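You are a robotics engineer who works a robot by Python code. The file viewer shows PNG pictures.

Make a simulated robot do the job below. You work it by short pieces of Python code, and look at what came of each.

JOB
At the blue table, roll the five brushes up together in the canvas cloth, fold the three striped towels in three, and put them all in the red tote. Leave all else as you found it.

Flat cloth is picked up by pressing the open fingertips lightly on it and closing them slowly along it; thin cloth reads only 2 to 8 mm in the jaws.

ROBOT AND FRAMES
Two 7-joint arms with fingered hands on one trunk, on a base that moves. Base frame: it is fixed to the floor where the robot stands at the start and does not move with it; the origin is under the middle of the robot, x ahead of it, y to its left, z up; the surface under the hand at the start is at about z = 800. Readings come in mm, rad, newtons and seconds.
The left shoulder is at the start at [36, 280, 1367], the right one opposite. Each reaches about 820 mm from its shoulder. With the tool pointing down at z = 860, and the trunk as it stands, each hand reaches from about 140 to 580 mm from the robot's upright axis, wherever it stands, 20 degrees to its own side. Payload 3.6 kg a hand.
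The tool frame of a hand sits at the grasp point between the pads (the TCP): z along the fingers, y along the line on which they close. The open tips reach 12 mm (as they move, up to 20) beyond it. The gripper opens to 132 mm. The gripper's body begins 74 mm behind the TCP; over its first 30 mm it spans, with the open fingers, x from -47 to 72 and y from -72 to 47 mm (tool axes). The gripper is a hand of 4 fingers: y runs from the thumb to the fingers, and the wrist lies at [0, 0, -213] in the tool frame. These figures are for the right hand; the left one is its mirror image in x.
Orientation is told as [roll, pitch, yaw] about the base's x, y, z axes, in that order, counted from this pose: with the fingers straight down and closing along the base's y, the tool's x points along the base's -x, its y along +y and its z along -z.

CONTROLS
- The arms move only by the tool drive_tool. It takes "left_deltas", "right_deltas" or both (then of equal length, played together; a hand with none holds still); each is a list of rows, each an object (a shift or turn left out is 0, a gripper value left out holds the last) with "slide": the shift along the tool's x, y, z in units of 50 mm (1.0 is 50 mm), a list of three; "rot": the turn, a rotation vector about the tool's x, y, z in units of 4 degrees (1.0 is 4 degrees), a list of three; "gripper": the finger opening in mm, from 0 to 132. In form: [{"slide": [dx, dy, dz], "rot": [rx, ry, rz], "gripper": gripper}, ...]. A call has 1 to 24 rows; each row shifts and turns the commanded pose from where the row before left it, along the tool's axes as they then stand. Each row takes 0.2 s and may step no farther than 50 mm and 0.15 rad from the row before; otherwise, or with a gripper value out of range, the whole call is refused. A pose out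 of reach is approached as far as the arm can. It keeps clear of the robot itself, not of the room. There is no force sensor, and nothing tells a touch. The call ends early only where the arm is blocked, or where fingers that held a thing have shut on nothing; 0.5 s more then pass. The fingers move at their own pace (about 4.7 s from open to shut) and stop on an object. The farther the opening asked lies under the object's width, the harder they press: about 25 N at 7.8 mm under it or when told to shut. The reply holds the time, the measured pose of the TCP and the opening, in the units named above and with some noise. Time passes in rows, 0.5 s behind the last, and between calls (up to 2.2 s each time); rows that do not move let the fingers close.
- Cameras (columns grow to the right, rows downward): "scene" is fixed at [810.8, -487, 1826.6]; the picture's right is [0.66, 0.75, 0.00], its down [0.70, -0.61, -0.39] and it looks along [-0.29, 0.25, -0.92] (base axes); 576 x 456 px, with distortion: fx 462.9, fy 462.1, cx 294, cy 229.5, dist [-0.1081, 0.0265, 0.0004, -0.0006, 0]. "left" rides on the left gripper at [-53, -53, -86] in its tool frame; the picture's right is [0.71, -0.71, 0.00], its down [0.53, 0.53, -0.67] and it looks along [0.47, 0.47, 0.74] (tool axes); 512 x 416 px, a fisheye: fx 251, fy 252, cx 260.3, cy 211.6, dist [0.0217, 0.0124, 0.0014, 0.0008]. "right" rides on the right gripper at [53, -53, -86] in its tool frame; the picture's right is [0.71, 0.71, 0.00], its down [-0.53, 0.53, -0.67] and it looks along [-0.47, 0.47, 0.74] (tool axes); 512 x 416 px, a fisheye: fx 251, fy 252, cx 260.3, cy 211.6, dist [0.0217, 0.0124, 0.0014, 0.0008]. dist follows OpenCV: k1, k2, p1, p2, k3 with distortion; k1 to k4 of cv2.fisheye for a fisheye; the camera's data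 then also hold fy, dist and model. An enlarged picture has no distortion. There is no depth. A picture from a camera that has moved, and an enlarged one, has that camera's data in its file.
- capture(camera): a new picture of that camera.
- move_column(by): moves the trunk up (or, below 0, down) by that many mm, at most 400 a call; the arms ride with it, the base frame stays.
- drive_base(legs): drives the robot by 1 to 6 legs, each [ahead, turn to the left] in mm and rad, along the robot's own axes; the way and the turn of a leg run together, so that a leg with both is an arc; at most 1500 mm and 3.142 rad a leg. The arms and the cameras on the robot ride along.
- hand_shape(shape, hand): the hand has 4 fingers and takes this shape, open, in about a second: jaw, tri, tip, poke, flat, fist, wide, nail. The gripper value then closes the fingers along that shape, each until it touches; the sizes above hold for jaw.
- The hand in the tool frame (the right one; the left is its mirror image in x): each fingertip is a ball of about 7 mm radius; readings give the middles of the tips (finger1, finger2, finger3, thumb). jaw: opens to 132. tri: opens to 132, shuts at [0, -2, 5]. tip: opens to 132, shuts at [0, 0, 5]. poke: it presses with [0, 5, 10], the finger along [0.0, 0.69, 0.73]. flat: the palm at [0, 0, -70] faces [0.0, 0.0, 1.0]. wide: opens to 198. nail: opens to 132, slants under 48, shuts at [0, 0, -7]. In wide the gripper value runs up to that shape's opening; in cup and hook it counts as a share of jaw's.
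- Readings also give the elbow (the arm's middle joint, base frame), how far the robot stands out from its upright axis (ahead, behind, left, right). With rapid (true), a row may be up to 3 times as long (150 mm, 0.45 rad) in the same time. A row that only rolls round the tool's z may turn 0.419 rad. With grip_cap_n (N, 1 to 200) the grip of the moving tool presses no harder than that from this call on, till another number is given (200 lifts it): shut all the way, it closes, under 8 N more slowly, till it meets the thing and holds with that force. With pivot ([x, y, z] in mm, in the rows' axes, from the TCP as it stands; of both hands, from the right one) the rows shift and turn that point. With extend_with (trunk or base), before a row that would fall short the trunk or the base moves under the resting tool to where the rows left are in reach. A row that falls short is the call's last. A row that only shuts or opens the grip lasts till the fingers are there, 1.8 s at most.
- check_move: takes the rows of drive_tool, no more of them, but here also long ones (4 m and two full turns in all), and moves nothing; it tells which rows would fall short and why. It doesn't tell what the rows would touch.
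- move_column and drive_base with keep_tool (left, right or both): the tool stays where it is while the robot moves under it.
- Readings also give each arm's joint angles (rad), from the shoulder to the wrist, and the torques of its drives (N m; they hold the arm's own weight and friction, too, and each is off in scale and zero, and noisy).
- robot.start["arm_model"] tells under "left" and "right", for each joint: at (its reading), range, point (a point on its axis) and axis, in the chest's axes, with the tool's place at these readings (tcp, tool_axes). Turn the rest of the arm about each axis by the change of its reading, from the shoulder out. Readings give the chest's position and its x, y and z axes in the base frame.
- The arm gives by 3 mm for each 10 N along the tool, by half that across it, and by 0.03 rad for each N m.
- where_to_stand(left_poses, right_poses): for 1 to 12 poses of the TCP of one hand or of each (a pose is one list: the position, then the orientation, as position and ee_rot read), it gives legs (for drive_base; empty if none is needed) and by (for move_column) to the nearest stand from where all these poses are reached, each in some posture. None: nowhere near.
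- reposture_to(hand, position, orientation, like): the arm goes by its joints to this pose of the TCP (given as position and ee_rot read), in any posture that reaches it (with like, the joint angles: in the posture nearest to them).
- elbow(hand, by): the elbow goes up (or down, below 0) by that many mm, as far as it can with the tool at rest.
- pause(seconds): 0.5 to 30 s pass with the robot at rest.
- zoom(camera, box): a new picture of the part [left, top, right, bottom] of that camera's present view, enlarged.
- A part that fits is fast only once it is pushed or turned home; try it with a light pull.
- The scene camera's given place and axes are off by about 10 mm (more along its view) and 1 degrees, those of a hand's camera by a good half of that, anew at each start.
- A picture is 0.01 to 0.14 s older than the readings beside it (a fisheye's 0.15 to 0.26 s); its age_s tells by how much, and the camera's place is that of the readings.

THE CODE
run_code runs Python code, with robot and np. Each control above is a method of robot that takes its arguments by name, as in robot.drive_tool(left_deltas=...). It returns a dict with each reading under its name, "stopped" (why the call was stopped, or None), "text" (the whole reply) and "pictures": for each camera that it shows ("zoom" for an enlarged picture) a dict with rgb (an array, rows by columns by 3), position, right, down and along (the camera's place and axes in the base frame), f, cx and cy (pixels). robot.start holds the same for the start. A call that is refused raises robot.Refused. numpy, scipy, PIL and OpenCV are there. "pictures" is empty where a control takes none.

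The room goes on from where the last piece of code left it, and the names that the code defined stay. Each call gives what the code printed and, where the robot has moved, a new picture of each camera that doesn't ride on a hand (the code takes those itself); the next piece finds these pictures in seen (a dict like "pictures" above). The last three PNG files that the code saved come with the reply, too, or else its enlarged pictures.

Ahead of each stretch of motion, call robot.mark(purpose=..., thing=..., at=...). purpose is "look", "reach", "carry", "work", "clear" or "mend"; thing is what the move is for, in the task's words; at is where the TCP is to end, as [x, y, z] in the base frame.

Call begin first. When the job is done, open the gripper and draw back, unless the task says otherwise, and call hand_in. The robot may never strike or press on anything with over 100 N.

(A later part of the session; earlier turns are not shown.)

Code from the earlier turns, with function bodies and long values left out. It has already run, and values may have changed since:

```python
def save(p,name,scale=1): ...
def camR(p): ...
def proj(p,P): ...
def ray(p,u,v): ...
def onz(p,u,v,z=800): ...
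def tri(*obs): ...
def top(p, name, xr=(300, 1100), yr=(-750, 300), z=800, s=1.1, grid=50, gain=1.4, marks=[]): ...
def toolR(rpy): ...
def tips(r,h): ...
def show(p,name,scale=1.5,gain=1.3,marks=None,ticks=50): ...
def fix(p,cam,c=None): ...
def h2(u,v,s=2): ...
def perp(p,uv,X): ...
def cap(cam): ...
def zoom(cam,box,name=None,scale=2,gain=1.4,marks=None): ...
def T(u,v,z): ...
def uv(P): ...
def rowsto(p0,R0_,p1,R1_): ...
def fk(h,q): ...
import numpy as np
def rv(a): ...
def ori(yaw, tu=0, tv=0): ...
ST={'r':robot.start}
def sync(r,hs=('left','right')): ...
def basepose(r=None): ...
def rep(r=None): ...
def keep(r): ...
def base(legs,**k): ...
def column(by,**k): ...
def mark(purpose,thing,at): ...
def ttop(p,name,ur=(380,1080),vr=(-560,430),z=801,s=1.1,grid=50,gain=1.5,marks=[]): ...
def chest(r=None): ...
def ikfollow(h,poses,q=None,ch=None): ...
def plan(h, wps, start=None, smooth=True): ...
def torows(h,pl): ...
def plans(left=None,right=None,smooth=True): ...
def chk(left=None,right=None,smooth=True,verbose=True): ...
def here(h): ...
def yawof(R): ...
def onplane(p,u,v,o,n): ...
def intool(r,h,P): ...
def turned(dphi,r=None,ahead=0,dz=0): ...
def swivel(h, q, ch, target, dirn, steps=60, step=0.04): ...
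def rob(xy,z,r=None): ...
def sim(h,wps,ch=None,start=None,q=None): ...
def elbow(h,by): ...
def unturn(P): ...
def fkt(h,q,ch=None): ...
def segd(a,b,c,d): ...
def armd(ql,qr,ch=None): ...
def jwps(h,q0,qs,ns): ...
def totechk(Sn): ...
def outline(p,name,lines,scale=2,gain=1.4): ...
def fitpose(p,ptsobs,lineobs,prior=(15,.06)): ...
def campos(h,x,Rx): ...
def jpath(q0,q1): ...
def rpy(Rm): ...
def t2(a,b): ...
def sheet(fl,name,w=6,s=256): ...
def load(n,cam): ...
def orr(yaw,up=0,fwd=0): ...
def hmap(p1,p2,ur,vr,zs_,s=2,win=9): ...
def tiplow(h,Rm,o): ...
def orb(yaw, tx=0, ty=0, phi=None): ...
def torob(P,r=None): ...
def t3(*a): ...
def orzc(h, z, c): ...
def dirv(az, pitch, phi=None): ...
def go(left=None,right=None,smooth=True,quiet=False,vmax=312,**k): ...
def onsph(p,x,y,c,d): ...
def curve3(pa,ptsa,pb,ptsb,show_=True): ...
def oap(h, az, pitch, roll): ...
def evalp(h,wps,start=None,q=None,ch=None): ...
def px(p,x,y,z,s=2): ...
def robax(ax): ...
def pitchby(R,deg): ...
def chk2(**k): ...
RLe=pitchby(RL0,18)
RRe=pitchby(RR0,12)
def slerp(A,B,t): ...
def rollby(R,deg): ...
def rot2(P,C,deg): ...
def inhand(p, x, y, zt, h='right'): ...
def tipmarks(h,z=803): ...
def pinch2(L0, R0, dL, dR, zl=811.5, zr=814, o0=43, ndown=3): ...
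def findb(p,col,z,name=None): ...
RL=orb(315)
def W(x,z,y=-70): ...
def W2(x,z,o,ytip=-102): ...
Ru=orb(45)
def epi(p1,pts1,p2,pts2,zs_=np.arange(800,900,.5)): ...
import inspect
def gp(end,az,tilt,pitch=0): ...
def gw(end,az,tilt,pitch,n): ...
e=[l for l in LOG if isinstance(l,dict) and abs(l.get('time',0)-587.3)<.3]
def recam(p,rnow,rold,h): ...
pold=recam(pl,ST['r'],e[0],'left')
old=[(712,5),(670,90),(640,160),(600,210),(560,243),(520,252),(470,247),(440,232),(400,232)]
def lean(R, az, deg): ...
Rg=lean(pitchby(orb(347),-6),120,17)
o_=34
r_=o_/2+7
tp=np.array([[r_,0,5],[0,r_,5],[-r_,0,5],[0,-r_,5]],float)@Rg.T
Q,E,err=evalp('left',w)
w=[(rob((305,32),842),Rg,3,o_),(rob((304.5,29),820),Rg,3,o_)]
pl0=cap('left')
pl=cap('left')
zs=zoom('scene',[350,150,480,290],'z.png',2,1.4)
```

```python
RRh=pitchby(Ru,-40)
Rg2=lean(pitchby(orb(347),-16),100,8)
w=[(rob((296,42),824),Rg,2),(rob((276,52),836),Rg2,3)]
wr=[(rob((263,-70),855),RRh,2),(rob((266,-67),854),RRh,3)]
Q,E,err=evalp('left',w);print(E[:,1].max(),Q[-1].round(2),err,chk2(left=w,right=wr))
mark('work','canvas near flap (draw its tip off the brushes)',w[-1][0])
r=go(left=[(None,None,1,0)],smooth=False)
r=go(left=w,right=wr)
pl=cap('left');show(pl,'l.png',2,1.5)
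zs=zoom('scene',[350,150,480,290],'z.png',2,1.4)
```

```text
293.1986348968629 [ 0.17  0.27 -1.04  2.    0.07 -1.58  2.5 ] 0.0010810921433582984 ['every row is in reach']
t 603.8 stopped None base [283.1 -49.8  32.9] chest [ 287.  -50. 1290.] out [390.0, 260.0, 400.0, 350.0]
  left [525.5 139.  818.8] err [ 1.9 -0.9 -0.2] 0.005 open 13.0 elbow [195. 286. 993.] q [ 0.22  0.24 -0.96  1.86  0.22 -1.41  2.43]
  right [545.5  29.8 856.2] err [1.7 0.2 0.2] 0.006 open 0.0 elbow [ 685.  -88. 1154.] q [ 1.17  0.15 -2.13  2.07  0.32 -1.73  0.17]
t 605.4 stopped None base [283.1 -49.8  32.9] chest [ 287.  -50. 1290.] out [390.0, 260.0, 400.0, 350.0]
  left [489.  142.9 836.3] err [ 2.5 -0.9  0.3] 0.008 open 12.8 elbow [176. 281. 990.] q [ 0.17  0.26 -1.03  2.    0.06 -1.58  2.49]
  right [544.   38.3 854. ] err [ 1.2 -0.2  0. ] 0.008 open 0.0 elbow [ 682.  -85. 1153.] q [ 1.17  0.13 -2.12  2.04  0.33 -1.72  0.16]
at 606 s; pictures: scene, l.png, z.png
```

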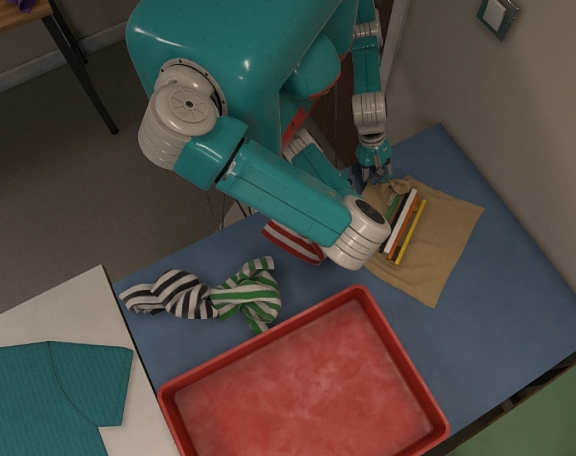

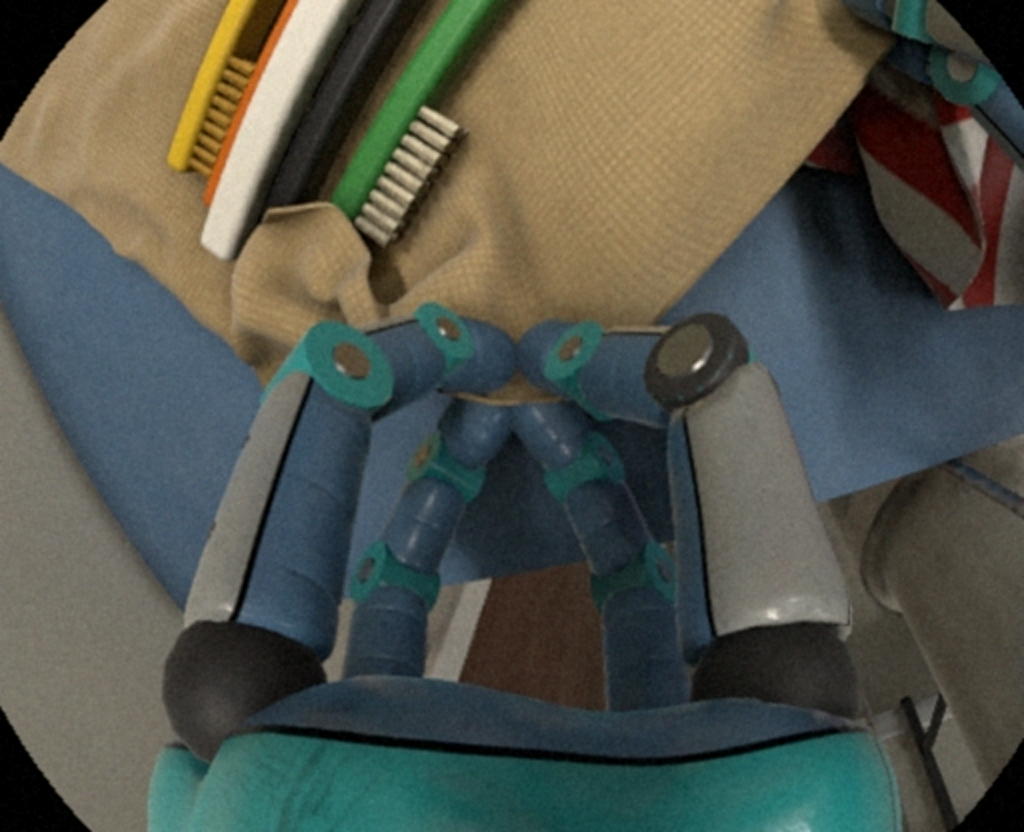

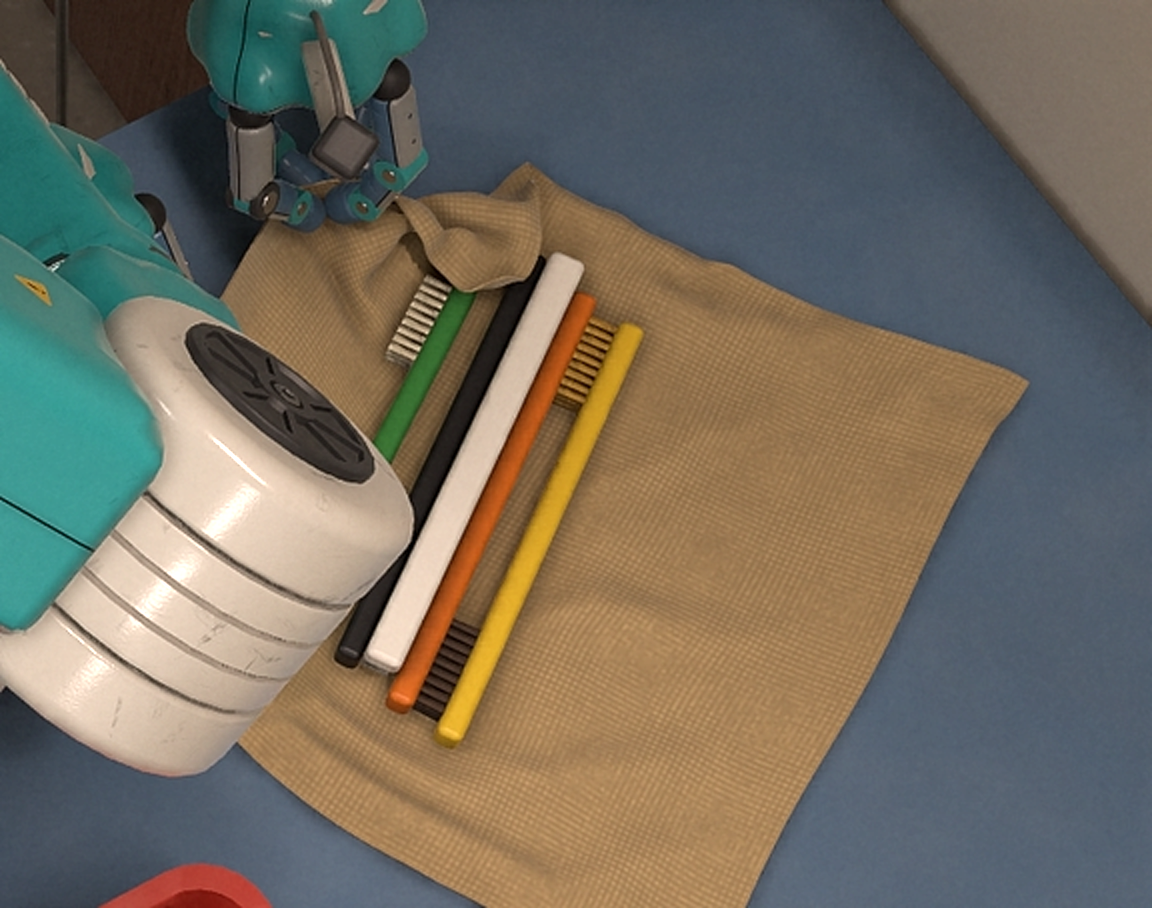

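```python
pr=cap('right');show(pr,'r.png',2,1.4)
zs=zoom('scene',[350,150,500,320],'z.png',2,1.4)
print([ (k,np.round(ST['r'][k],2)) for k in ('left_opening','right_opening')])
for t in tips(ST['r'],'left'): print(torob(t).round(1))
```

```text
[('left_opening', np.float64(12.8)), ('right_opening', np.float64(0.0))]
[287.5  47.6 836.5]
[279.9  56.7 832.7]
[271.4  50.7 832.2]
[276.8  40.  833. ]
at 609 s; pictures: r.png, z.png
```

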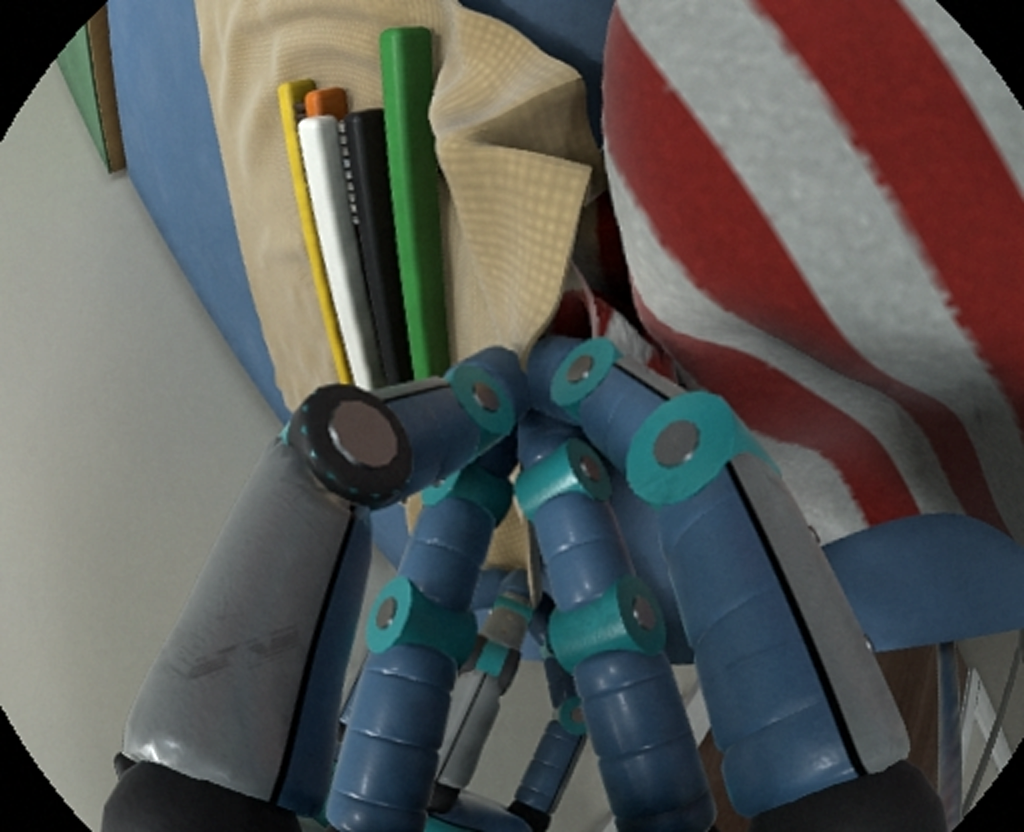

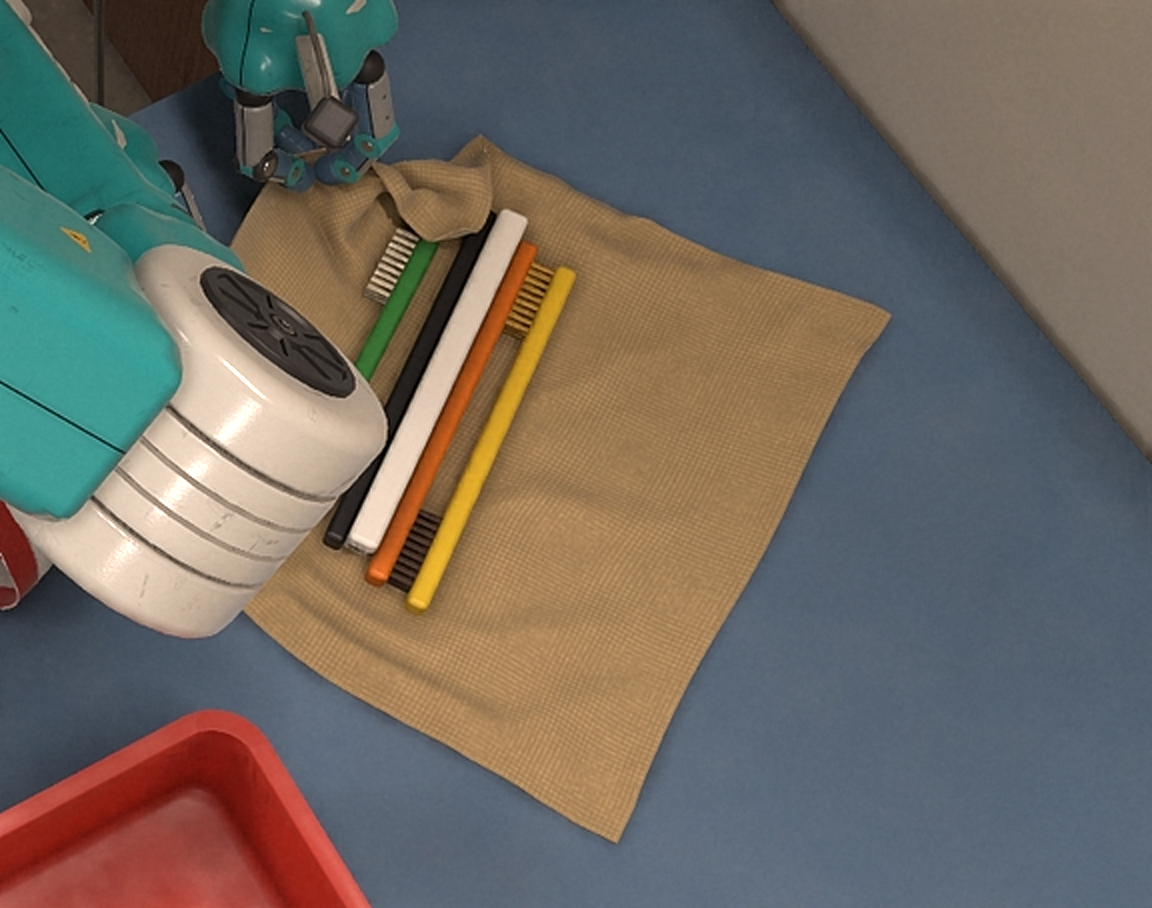

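```python
for n_,pts_,z in (('black',[(333,538),(488,218)],816.5),('white',[(362,542),(512,218)],826),('orange',[(377,572),(527,250)],816.5),('yellow',[(419,600),(566,274)],816.5),('green',[(366,368),(428,246)],818),
   ('far',[(890,315),(830,410),(770,535),(690,680),(617,842)],802),('right',[(247,612),(340,685),(470,760)],802),('left',[(482,137),(570,186),(720,258)],803)):
    print(n_,[torob(px(zs,x,y,z)).round(1)[:2] for x,y in pts_])
print('green R (right cam)',[torob(px(pr,x,y,z)).round(1) for x,y,z in [(388,33,818),(388,33,824),(418,370,818),(418,370,824),(356,115,816.5),(392,380,816.5)]])
print('green (left cam)',[torob(px(pl,x,y,z)).round(1) for x,y,z in [(475,0,818),(345,195,818),(375,0,816.5),(275,205,816.5)]])
```

```text
black [array([ 368. , -114.7]), array([366.4,  69.5])]
white [array([ 380.2, -114.2]), array([376.5,  69.2])]
orange [array([ 392.1, -120.2]), array([389.4,  62.4])]
yellow [array([ 414. , -123.5]), array([410.6,  59.3])]
green [array([347., -31.]), array([347.1,  41.2])]
far [array([555.3, 120.4]), array([546.9,  60. ]), array([543.9, -12.5]), array([536.5, -94.9]), array([ 534.9, -179.1])]
right [array([ 348.3, -159.7]), array([ 399.4, -171.2]), array([ 464.1, -175.5])]
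left [array([346.4, 117.7]), array([394.8, 112.7]), array([473.1, 110.2])]
green R (right cam) [array([ 344.4, -137.3,  818. ]), array([ 336.4, -137. ,  824. ]), array([346.6, -23.5, 818. ]), array([338.5, -30.7, 824. ]), array([ 365.8, -113.2,  816.5]), array([367.6,  -7.8, 816.5])]
green (left cam) [array([339.1, -16.5, 818. ]), array([341.4,  40.1, 818. ]), array([362.8,  -5.7, 816.5]), array([360.4,  53.8, 816.5])]
at 609 s; pictures: none, as the robot has not moved
```

```python
def RLf(yaw,pitch,ll): return lean(pitchby(orb(yaw),pitch),90,ll)
def RRf(pitch,lr): return lean(pitchby(Ru,pitch),-90,lr)
wl=[(rob((286,42),868),RLf(350,-16,10),3),(rob((320,34),891),RLf(355,-12,12),3),(rob((352,30),896),RLf(360,-8,12),3)]
wr=[(rob((287,-78),881),RRf(-38,4),3),(rob((317,-86),899),RRf(-32,9),3),(rob((351,-90),906),RRf(-26,12),3)]
wl2=[(rob((381,30),888),RLf(364,-4,12),3),(rob((400,30),871),RLf(365,0,12),2),(rob((412,30),852),RLf(365,0,12),2),(rob((416,30),838),RLf(365,0,12),2)]
wr2=[(rob((385,-92),897),RRf(-20,12),3),(rob((409,-92),879),RRf(-14,12),2),(rob((423,-92),858),RRf(-8,12),2),(rob((428,-92),838),RRf(-4,12),2)]
Q,E,err=evalp('left',wl+wl2);print(E[:,1].max(),Q[:,5].min(),Q[:,6].max(),err)
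Q,E,err=evalp('right',wr+wr2);print(Q[:,5].min(),Q[-1].round(2),err)
print(chk2(left=wl+wl2,right=wr+wr2))
def handpts(h,P,R,o=0):
    s_=1 if h=='right' else -1
    pts=[((53*s_,-53,-86),24),((45*s_,-45,-120),12),((0,0,-100),48),((0,0,-150),42),((0,0,-213),55)]
    for dx,dy in ((1,0),(0,1),(-1,0),(0,-1)):
        pts+= [((dx*(7+o/2),dy*(7+o/2),5),8),((dx*(30+o/2.5),dy*(30+o/2.5),-10),11),((dx*(52+o/5),dy*(52+o/5),-30),12),((dx*46,dy*46,-70),13)]
    return np.array([T(*P)+R@np.array(p_,float) for p_,_ in pts]),np.array([r_ for _,r_ in pts])
def hclear(wl,wr):
    out=[]
    for a_,b_ in zip(wl,wr):
        A_,ra=handpts('left',a_[0],a_[1]);B_,rb=handpts('right',b_[0],b_[1])
        out.append(round(float((np.linalg.norm(A_[:,None]-B_[None],axis=2)-ra[:,None]-rb[None]).min())))
    return out
print(hclear(wl+wl2,wr+wr2), 'touch case',hclear([(rob((296,52),856),rollby(pitchby(RL,-30),10))],[(rob((262,-75),856),RRh)]))
```

```text
280.17469932118695 -1.7664111846097705 2.507844577443858 0.002803553437912159
-1.7004863388339924 [ 1.49  0.43 -2.17  1.52  1.5  -0.44 -0.89] 0.03263024340132848
['every row is in reach']
[24, 31, 33, 35, 36, 34, 33] touch case [-17]
at 612 s; pictures: scene
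```

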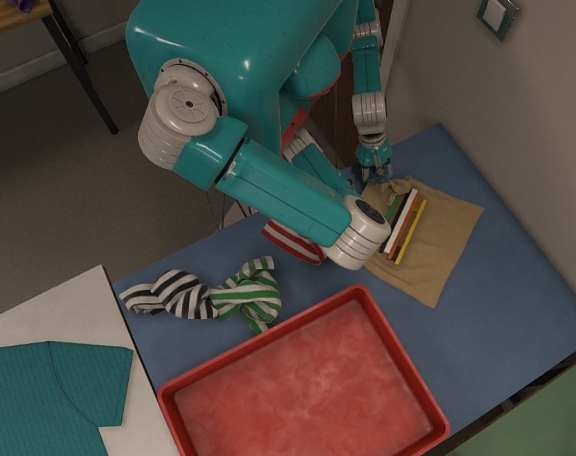

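```python
mark('work','canvas near flap (roll it over the brushes)',wr2[-1][0])
r=go(left=wl,right=wr)
pl=cap('left');show(pl,'l.png',2,1.5)
pr=cap('right');show(pr,'r.png',2,1.4)
zs=zoom('scene',[350,150,500,320],'z.png',2,1.4)
```

```text
t 614.1 stopped None base [283.1 -49.8  32.9] chest [ 287.  -50. 1289.] out [410.0, 260.0, 350.0, 420.0]
  left [564.2 165.6 895.9] err [ 1.9 -1.1 -0.1] 0.010 open 12.4 elbow [ 257.  270. 1004.] q [ 0.35  0.09 -0.72  1.86  0.35 -1.77  2.52]
  right [628.8  65.1 906.4] err [ 2.1 -0.2  0.4] 0.007 open 0.0 elbow [ 765. -156. 1263.] q [ 1.41  0.57 -2.    2.15  0.46 -1.11  0.02]
at 615 s; pictures: scene, l.png, r.png, z.png
```

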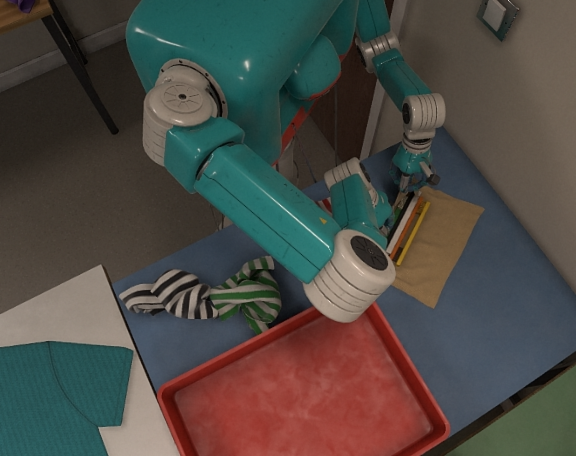

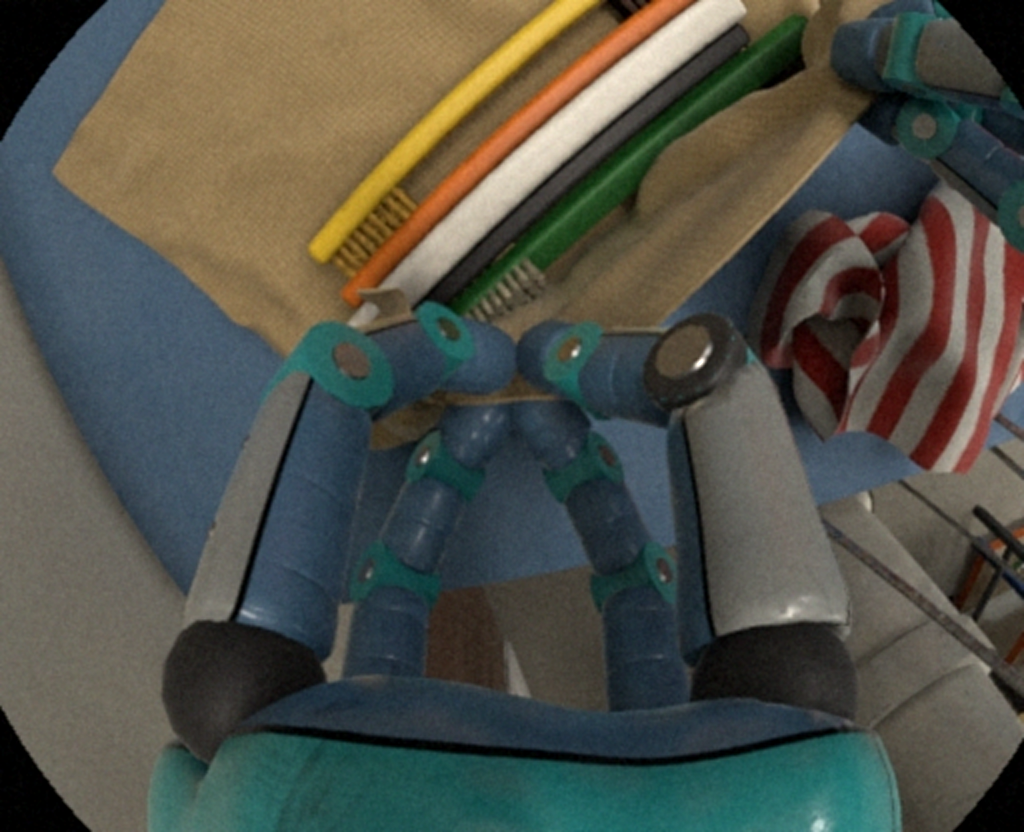

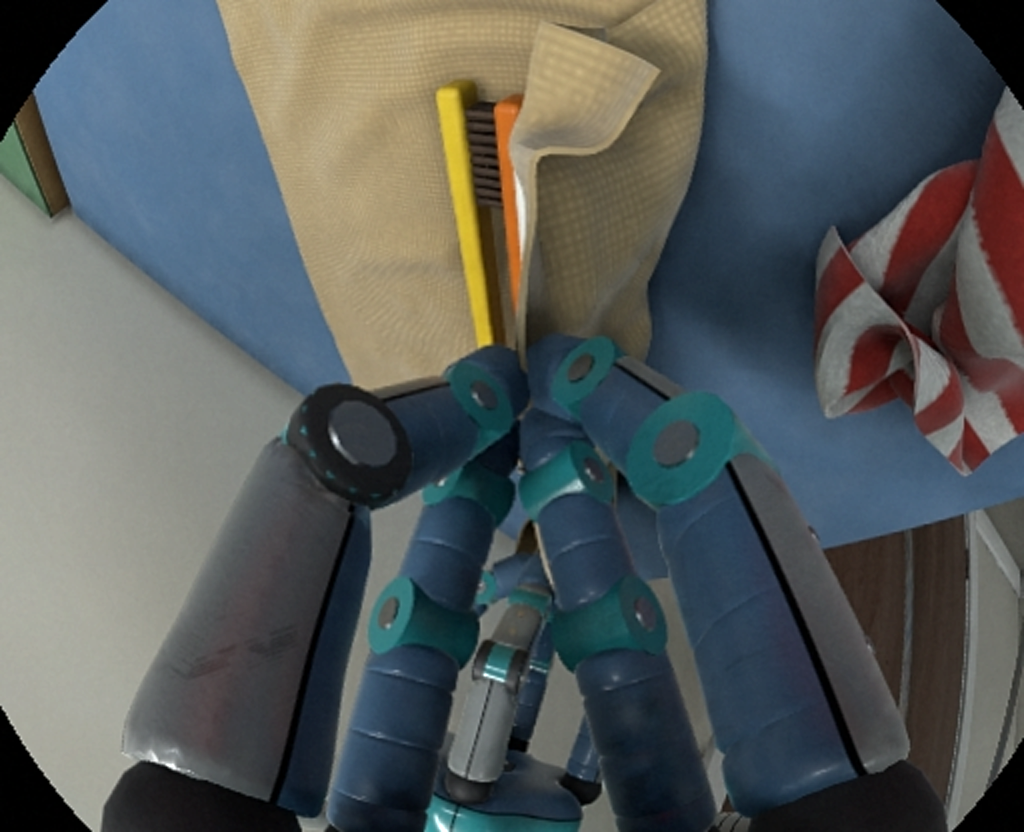

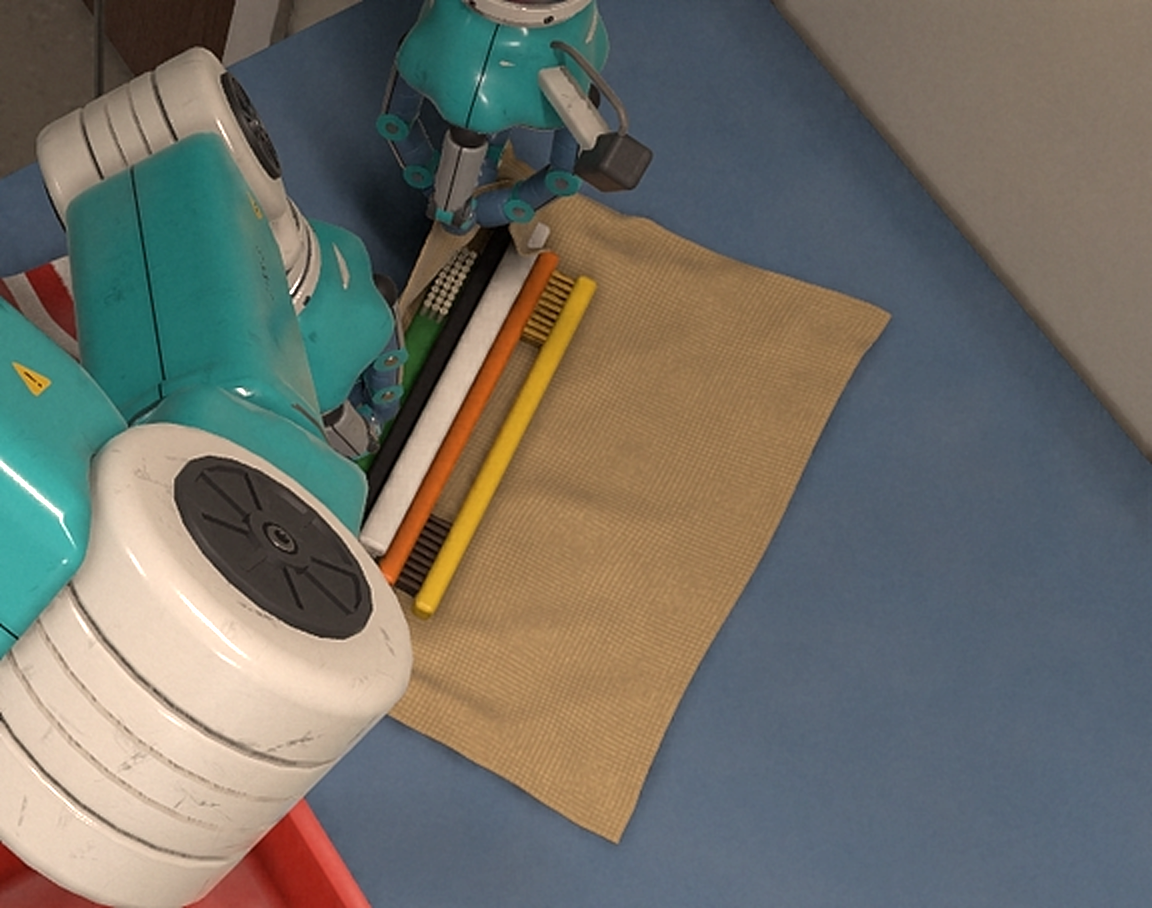

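```python
for n_,pts_,z in (('black',[(385,475),(490,250)],816.5),('white',[(374,545),(540,232)],826),('orange',[(390,570),(548,260)],816.5),('yellow',[(425,605),(588,284)],816.5),('green',[(412,370),(425,325)],813),('bristles',[(435,305),(466,258)],826),
   ('far',[(890,315),(830,410),(770,535),(690,680),(617,842)],802)):
    print(n_,[torob(px(zs,x,y,z)).round(1)[:2] for x,y in pts_])
print('green (left cam)',[torob(px(pl,x,y,z)).round(1) for x,y,z in [(797,25,814),(797,25,822),(560,232,814),(560,232,822)]])
print('green tri',torob(t3((zs,425,325),(pl,550,250))).round(1))
print('corner',torob(t3((zs,530,255),(pl,363,292))).round(1))
```

```text
black [array([376.3, -75.4]), array([373.9,  54.1])]
white [array([ 385.5, -113. ]), array([391. ,  68.6])]
orange [array([ 396.8, -116.5]), array([400.2,  62.1])]
yellow [array([ 417.3, -124.4]), array([421.7,  59.3])]
green [array([366.2, -19.3]), array([362.3,   5. ])]
bristles [array([362.4,   9.8]), array([365.6,  39.3])]
far [array([555.3, 120.4]), array([546.9,  60. ]), array([543.9, -12.5]), array([536.5, -94.9]), array([ 534.9, -179.1])]
green (left cam) [array([ 359.6, -129.8,  814. ]), array([ 360.9, -124.1,  822. ]), array([358.5,  -4.5, 814. ]), array([359.8,  -4.4, 822. ])]
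uv [584. 147. 821.] rob [360.   2. 821.] [2.6, 2.6]
green tri [360.    1.6 821.4]
uv [581. 213. 819.] rob [393.  59. 819.] [1.4, 1.4]
corner [393.   59.1 819.2]
at 615 s; pictures: none, as the robot has not moved
```

```python
wl2=[(rob((382,33),888),RLf(364,-4,12),2),(rob((402,34),871),RLf(365,0,12),2),(rob((414,34),852),RLf(365,0,12),2),(rob((419,34),837),RLf(365,0,12),2)]
wr2=[(rob((385,-89),897),RRf(-20,12),2),(rob((409,-89),879),RRf(-14,12),2),(rob((424,-89),858),RRf(-8,12),2),(rob((430,-89),837),RRf(-4,12),2)]
print(chk2(left=wl2,right=wr2),hclear(wl2,wr2))
r=go(left=wl2,right=wr2)
pl=cap('left');show(pl,'l.png',2,1.5)
pr=cap('right');show(pr,'r.png',2,1.4)
zs=zoom('scene',[350,150,500,320],'z.png',2,1.4)
```

```text
['every row is in reach'] [35, 37, 35, 34]
t 616.9 stopped None base [283.1 -49.8  32.9] chest [ 287.  -49. 1289.] out [500.0, 260.0, 350.0, 380.0]
  left [619.1 205.5 836.4] err [ 2.7 -0.9 -0.6] 0.008 open 12.4 elbow [ 307.  276. 1027.] q [ 0.51  0.04 -0.58  1.36  0.48 -1.59  2.4 ]
  right [694.8 110.7 837.3] err [2.4 1.5 0.3] 0.010 open 0.0 elbow [ 749. -121. 1266.] q [ 1.46  0.45 -2.12  1.51  1.48 -0.48 -0.92]
at 618 s; pictures: scene, l.png, r.png, z.png
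```

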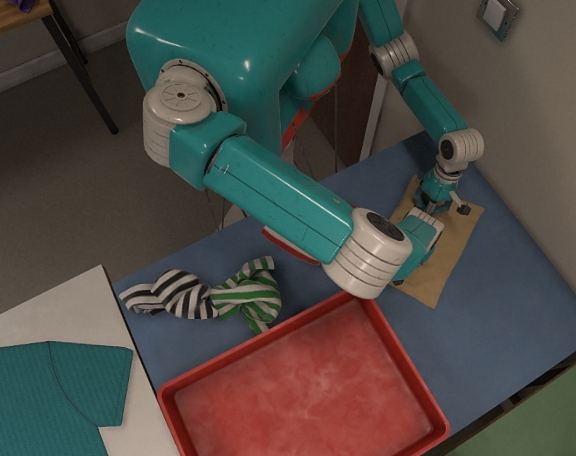

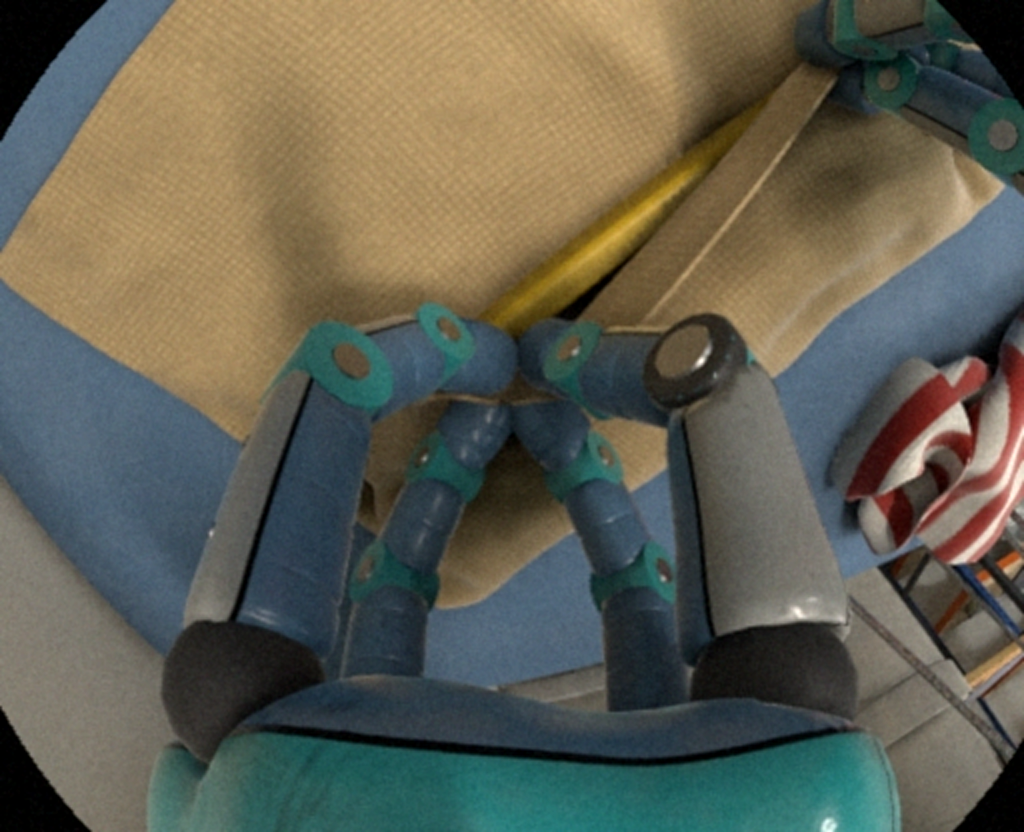

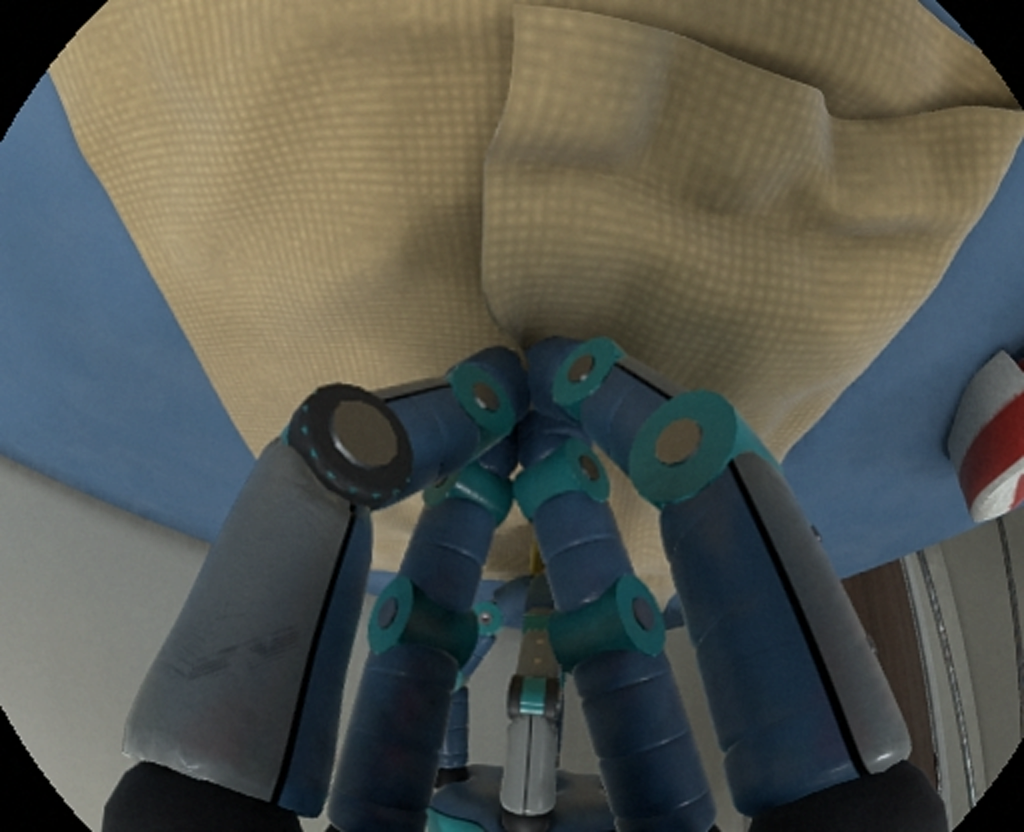

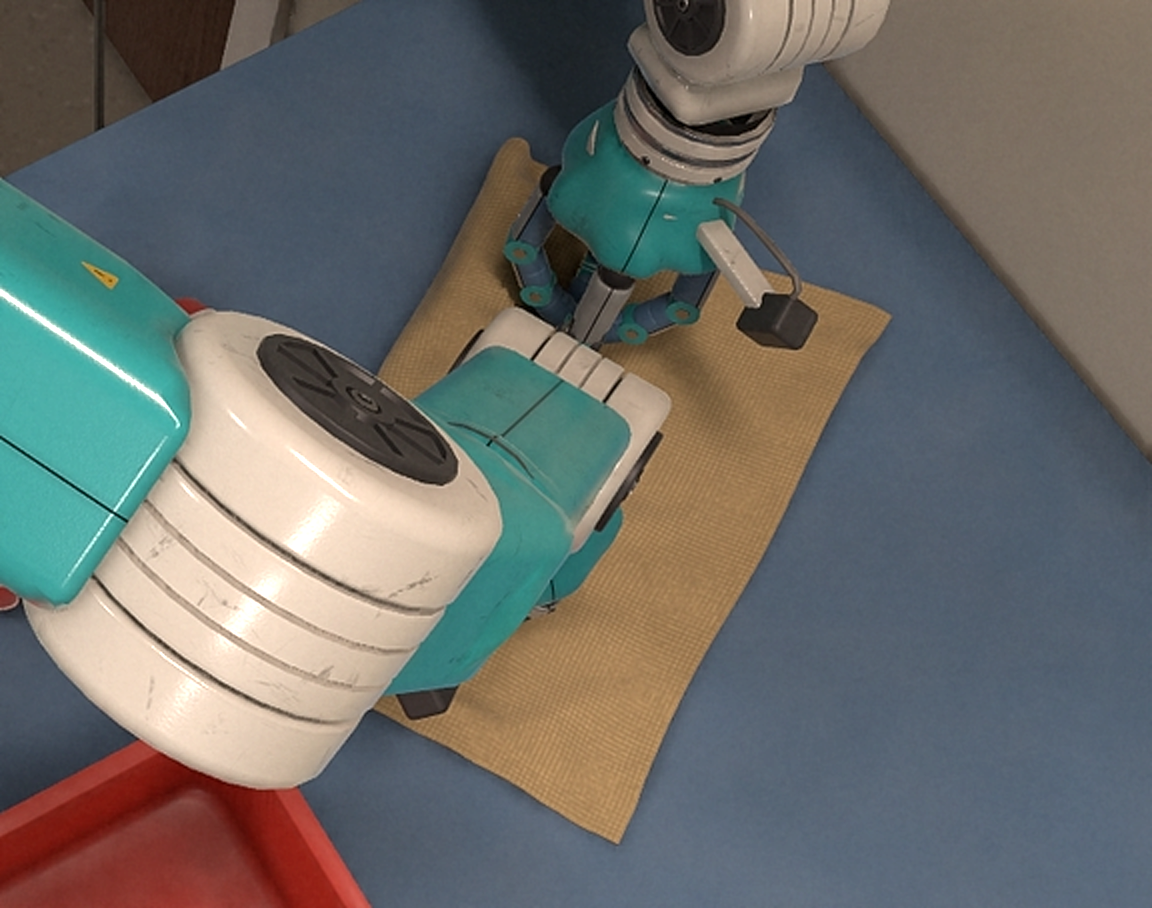

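```python
print('yellow',[torob(px(pl,x,y,816)).round(1)[:2] for x,y in [(515,308),(610,232),(700,160)]])
print('fold',[torob(px(zs,x,y,815)).round(1)[:2] for x,y in [(500,150),(440,270),(385,360)]])
print('fold L',[torob(px(pl,x,y,818)).round(1)[:2] for x,y in [(470,603),(570,535),(665,465),(790,365),(850,305),(1000,190)]])
print('fold R',[torob(px(pr,x,y,815)).round(1)[:2] for x,y in [(1020,112),(940,280),(790,452)]])
print('edge R',[torob(px(pr,x,y,z)).round(1)[:2] for x,y,z in [(516,5,806),(488,160,815),(485,280,820)]])
```

```text
yellow [array([427.7,  21.2]), array([426.8,  -8. ]), array([426.7, -36.8])]
fold [array([357.1, 107.6]), array([357.1,  33.9]), array([353. , -21.6])]
fold L [array([356.5, 105.4]), array([356.6,  58.7]), array([357. ,  19.8]), array([357.4, -30.6]), array([360.4, -58.1]), array([ 352.4, -139.8])]
fold R [array([ 350.3, -157. ]), array([ 346.6, -118.4]), array([355.5, -50.6])]
edge R [array([ 436.7, -154.8]), array([ 440.8, -131.1]), array([ 441.8, -109.6])]
at 618 s; pictures: none, as the robot has not moved
```

```python
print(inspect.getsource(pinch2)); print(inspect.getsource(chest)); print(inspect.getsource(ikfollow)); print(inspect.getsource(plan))
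RLe=pitchby(orb(312),-10);RRe=pitchby(orb(42),-10)
wl=[(rob((435,34),836),RLf(365,0,12),2),(rob((480,48),880),RLf(340,-6,6),4),(rob((556,63),890),RLe,4)]
wr=[(rob((446,-89),835),RRf(-4,12),2),(rob((485,-104),880),RRf(-8,6),4),(rob((545,-121),890),RRe,4)]
print(chk2(left=wl,right=wr),hclear(wl,wr))
for h,w in (('left',wl),('right',wr)):
    Q,E,err=evalp(h,w);print(h,Q[-1].round(2),E[:,1].max(),err)
```

```text
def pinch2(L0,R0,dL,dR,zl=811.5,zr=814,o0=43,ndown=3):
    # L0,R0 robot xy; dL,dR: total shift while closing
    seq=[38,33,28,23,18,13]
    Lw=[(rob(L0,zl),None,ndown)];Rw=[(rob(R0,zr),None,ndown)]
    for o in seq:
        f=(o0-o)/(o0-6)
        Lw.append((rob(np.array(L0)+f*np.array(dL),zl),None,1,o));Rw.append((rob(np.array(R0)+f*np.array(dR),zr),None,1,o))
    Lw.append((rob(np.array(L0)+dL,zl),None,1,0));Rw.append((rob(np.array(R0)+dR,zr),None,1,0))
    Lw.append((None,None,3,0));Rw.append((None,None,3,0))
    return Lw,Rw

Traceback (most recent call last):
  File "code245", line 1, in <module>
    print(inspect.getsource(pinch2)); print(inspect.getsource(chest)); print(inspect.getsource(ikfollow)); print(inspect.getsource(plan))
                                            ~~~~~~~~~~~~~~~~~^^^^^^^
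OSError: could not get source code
at 618 s; pictures: none, as the robot has not moved
```

```python
RLe=pitchby(orb(312),-10);RRe=pitchby(orb(42),-10)
wl=[(rob((435,34),836),RLf(365,0,12),2),(rob((480,48),880),RLf(340,-6,6),4),(rob((556,63),890),RLe,4)]
wr=[(rob((446,-89),835),RRf(-4,12),2),(rob((485,-104),880),RRf(-8,6),4),(rob((545,-121),890),RRe,4)]
print(chk2(left=wl,right=wr),hclear(wl,wr))
for h,w in (('left',wl),('right',wr)):
    Q,E,err=evalp(h,w);print(h,Q[-1].round(2),E[:,1].max(),err)
wl[-1]=(rob((556,63),812),RLe,6);wr[-1]=(rob((545,-121),815),RRe,6)
print(chk2(left=wl,right=wr))
for h,w in (('left',wl),('right',wr)):
    Q,E,err=evalp(h,w);print(h,Q[-1].round(2),E[:,1].max(),err)
```

```text
go (left=None, right=None, smooth=True, quiet=False, **k)
['every row is in reach'] [34, 35, 39]
left [ 0.96  0.1  -0.76  0.93  0.61 -1.44  1.5 ] 321.563915208068 0.023209902770657216
right [ 1.53  0.39 -2.06  1.17  1.72 -0.76 -1.21] -96.36795939065009 0.007261445657437125
['every row is in reach']
left [ 0.98 -0.04 -0.78  0.52  0.6  -1.14  1.39] 316.1802929457432 0.031148647859255148
right [ 1.35  0.26 -2.06  0.9   1.72 -0.71 -1.32] -85.5924346184553 0.019263474528069428
at 621 s; pictures: scene
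```

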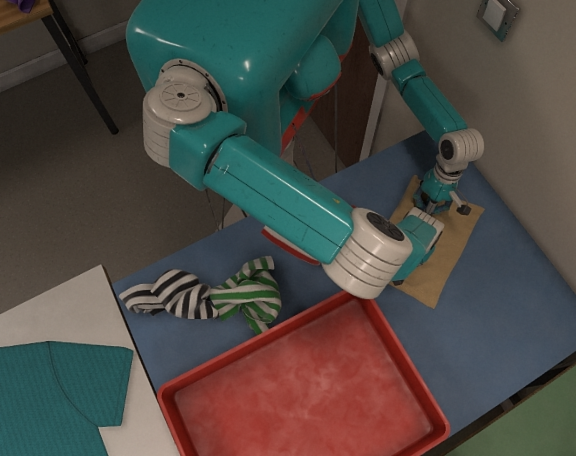

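```python
mark('clear','canvas near flap',rob((446,-89),835))
r=go(left=[(None,None,1,26)],right=[(None,None,1,22)],smooth=False)
wl=[(rob((437,34),835),RLf(365,0,12),2,28),(rob((485,44),858),RLf(340,-6,6),4,38),(rob((552,55),846),RLe,4,40)]
wr=[(rob((446,-89),834),RRf(-4,12),2,26),(rob((490,-102),858),RRf(-8,6),4,38),(rob((543,-118),846),RRe,4,40)]
for h,w in (('left',wl),('right',wr)):
    Q,E,err=evalp(h,w);print(h,Q[-1].round(2),E[:,1].max(),err)
print(hclear(wl,wr))
mark('reach','canvas far edge',rob((545,-118),815))
r=go(left=wl,right=wr,vmax=318)
pl=cap('left');show(pl,'l.png',2,1.5,marks=tipmarks('left'))
pr=cap('right');show(pr,'r.png',2,1.4,marks=tipmarks('right'))
zs=zoom('scene',[350,150,500,320],'z.png',2,1.4)
```

```text
t 622.5 stopped None base [283.1 -49.8  32.9] chest [ 287.  -49. 1289.] out [500.0, 260.0, 350.0, 380.0]
  left [618.  206.1 836.3] err [ 1.6 -0.3 -0.7] 0.005 open 26.5 elbow [ 306.  276. 1027.] q [ 0.51  0.04 -0.58  1.37  0.48 -1.59  2.4 ]
  right [694.8 109.3 836.8] err [ 2.4  0.1 -0.2] 0.007 open 22.3 elbow [ 749. -121. 1266.] q [ 1.46  0.45 -2.12  1.51  1.48 -0.48 -0.91]
left [ 0.95  0.02 -0.78  0.75  0.59 -1.3   1.47] 307.5836500827437 0.020477560211729445
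right [ 1.43  0.31 -2.07  1.04  1.71 -0.73 -1.24] -88.59207799612022 0.013387457979263434
[36, 29, 27]
t 625.2 stopped None base [283.1 -49.8  32.9] chest [ 287.  -49. 1290.] out [600.0, 260.0, 350.0, 350.0]
  left [718.4 296.5 845.1] err [ 1.8  0.2 -0.9] 0.007 open 39.6 elbow [ 405.  294. 1120.] q [ 0.95  0.01 -0.76  0.74  0.57 -1.3   1.46]
  right [804.6 146.1 845.1] err [ 1.5 -0.1 -0.9] 0.003 open 40.0 elbow [ 727.  -90. 1245.] q [ 1.43  0.31 -2.06  1.04  1.7  -0.73 -1.25]
at 625 s; pictures: scene, l.png, r.png, z.png
```

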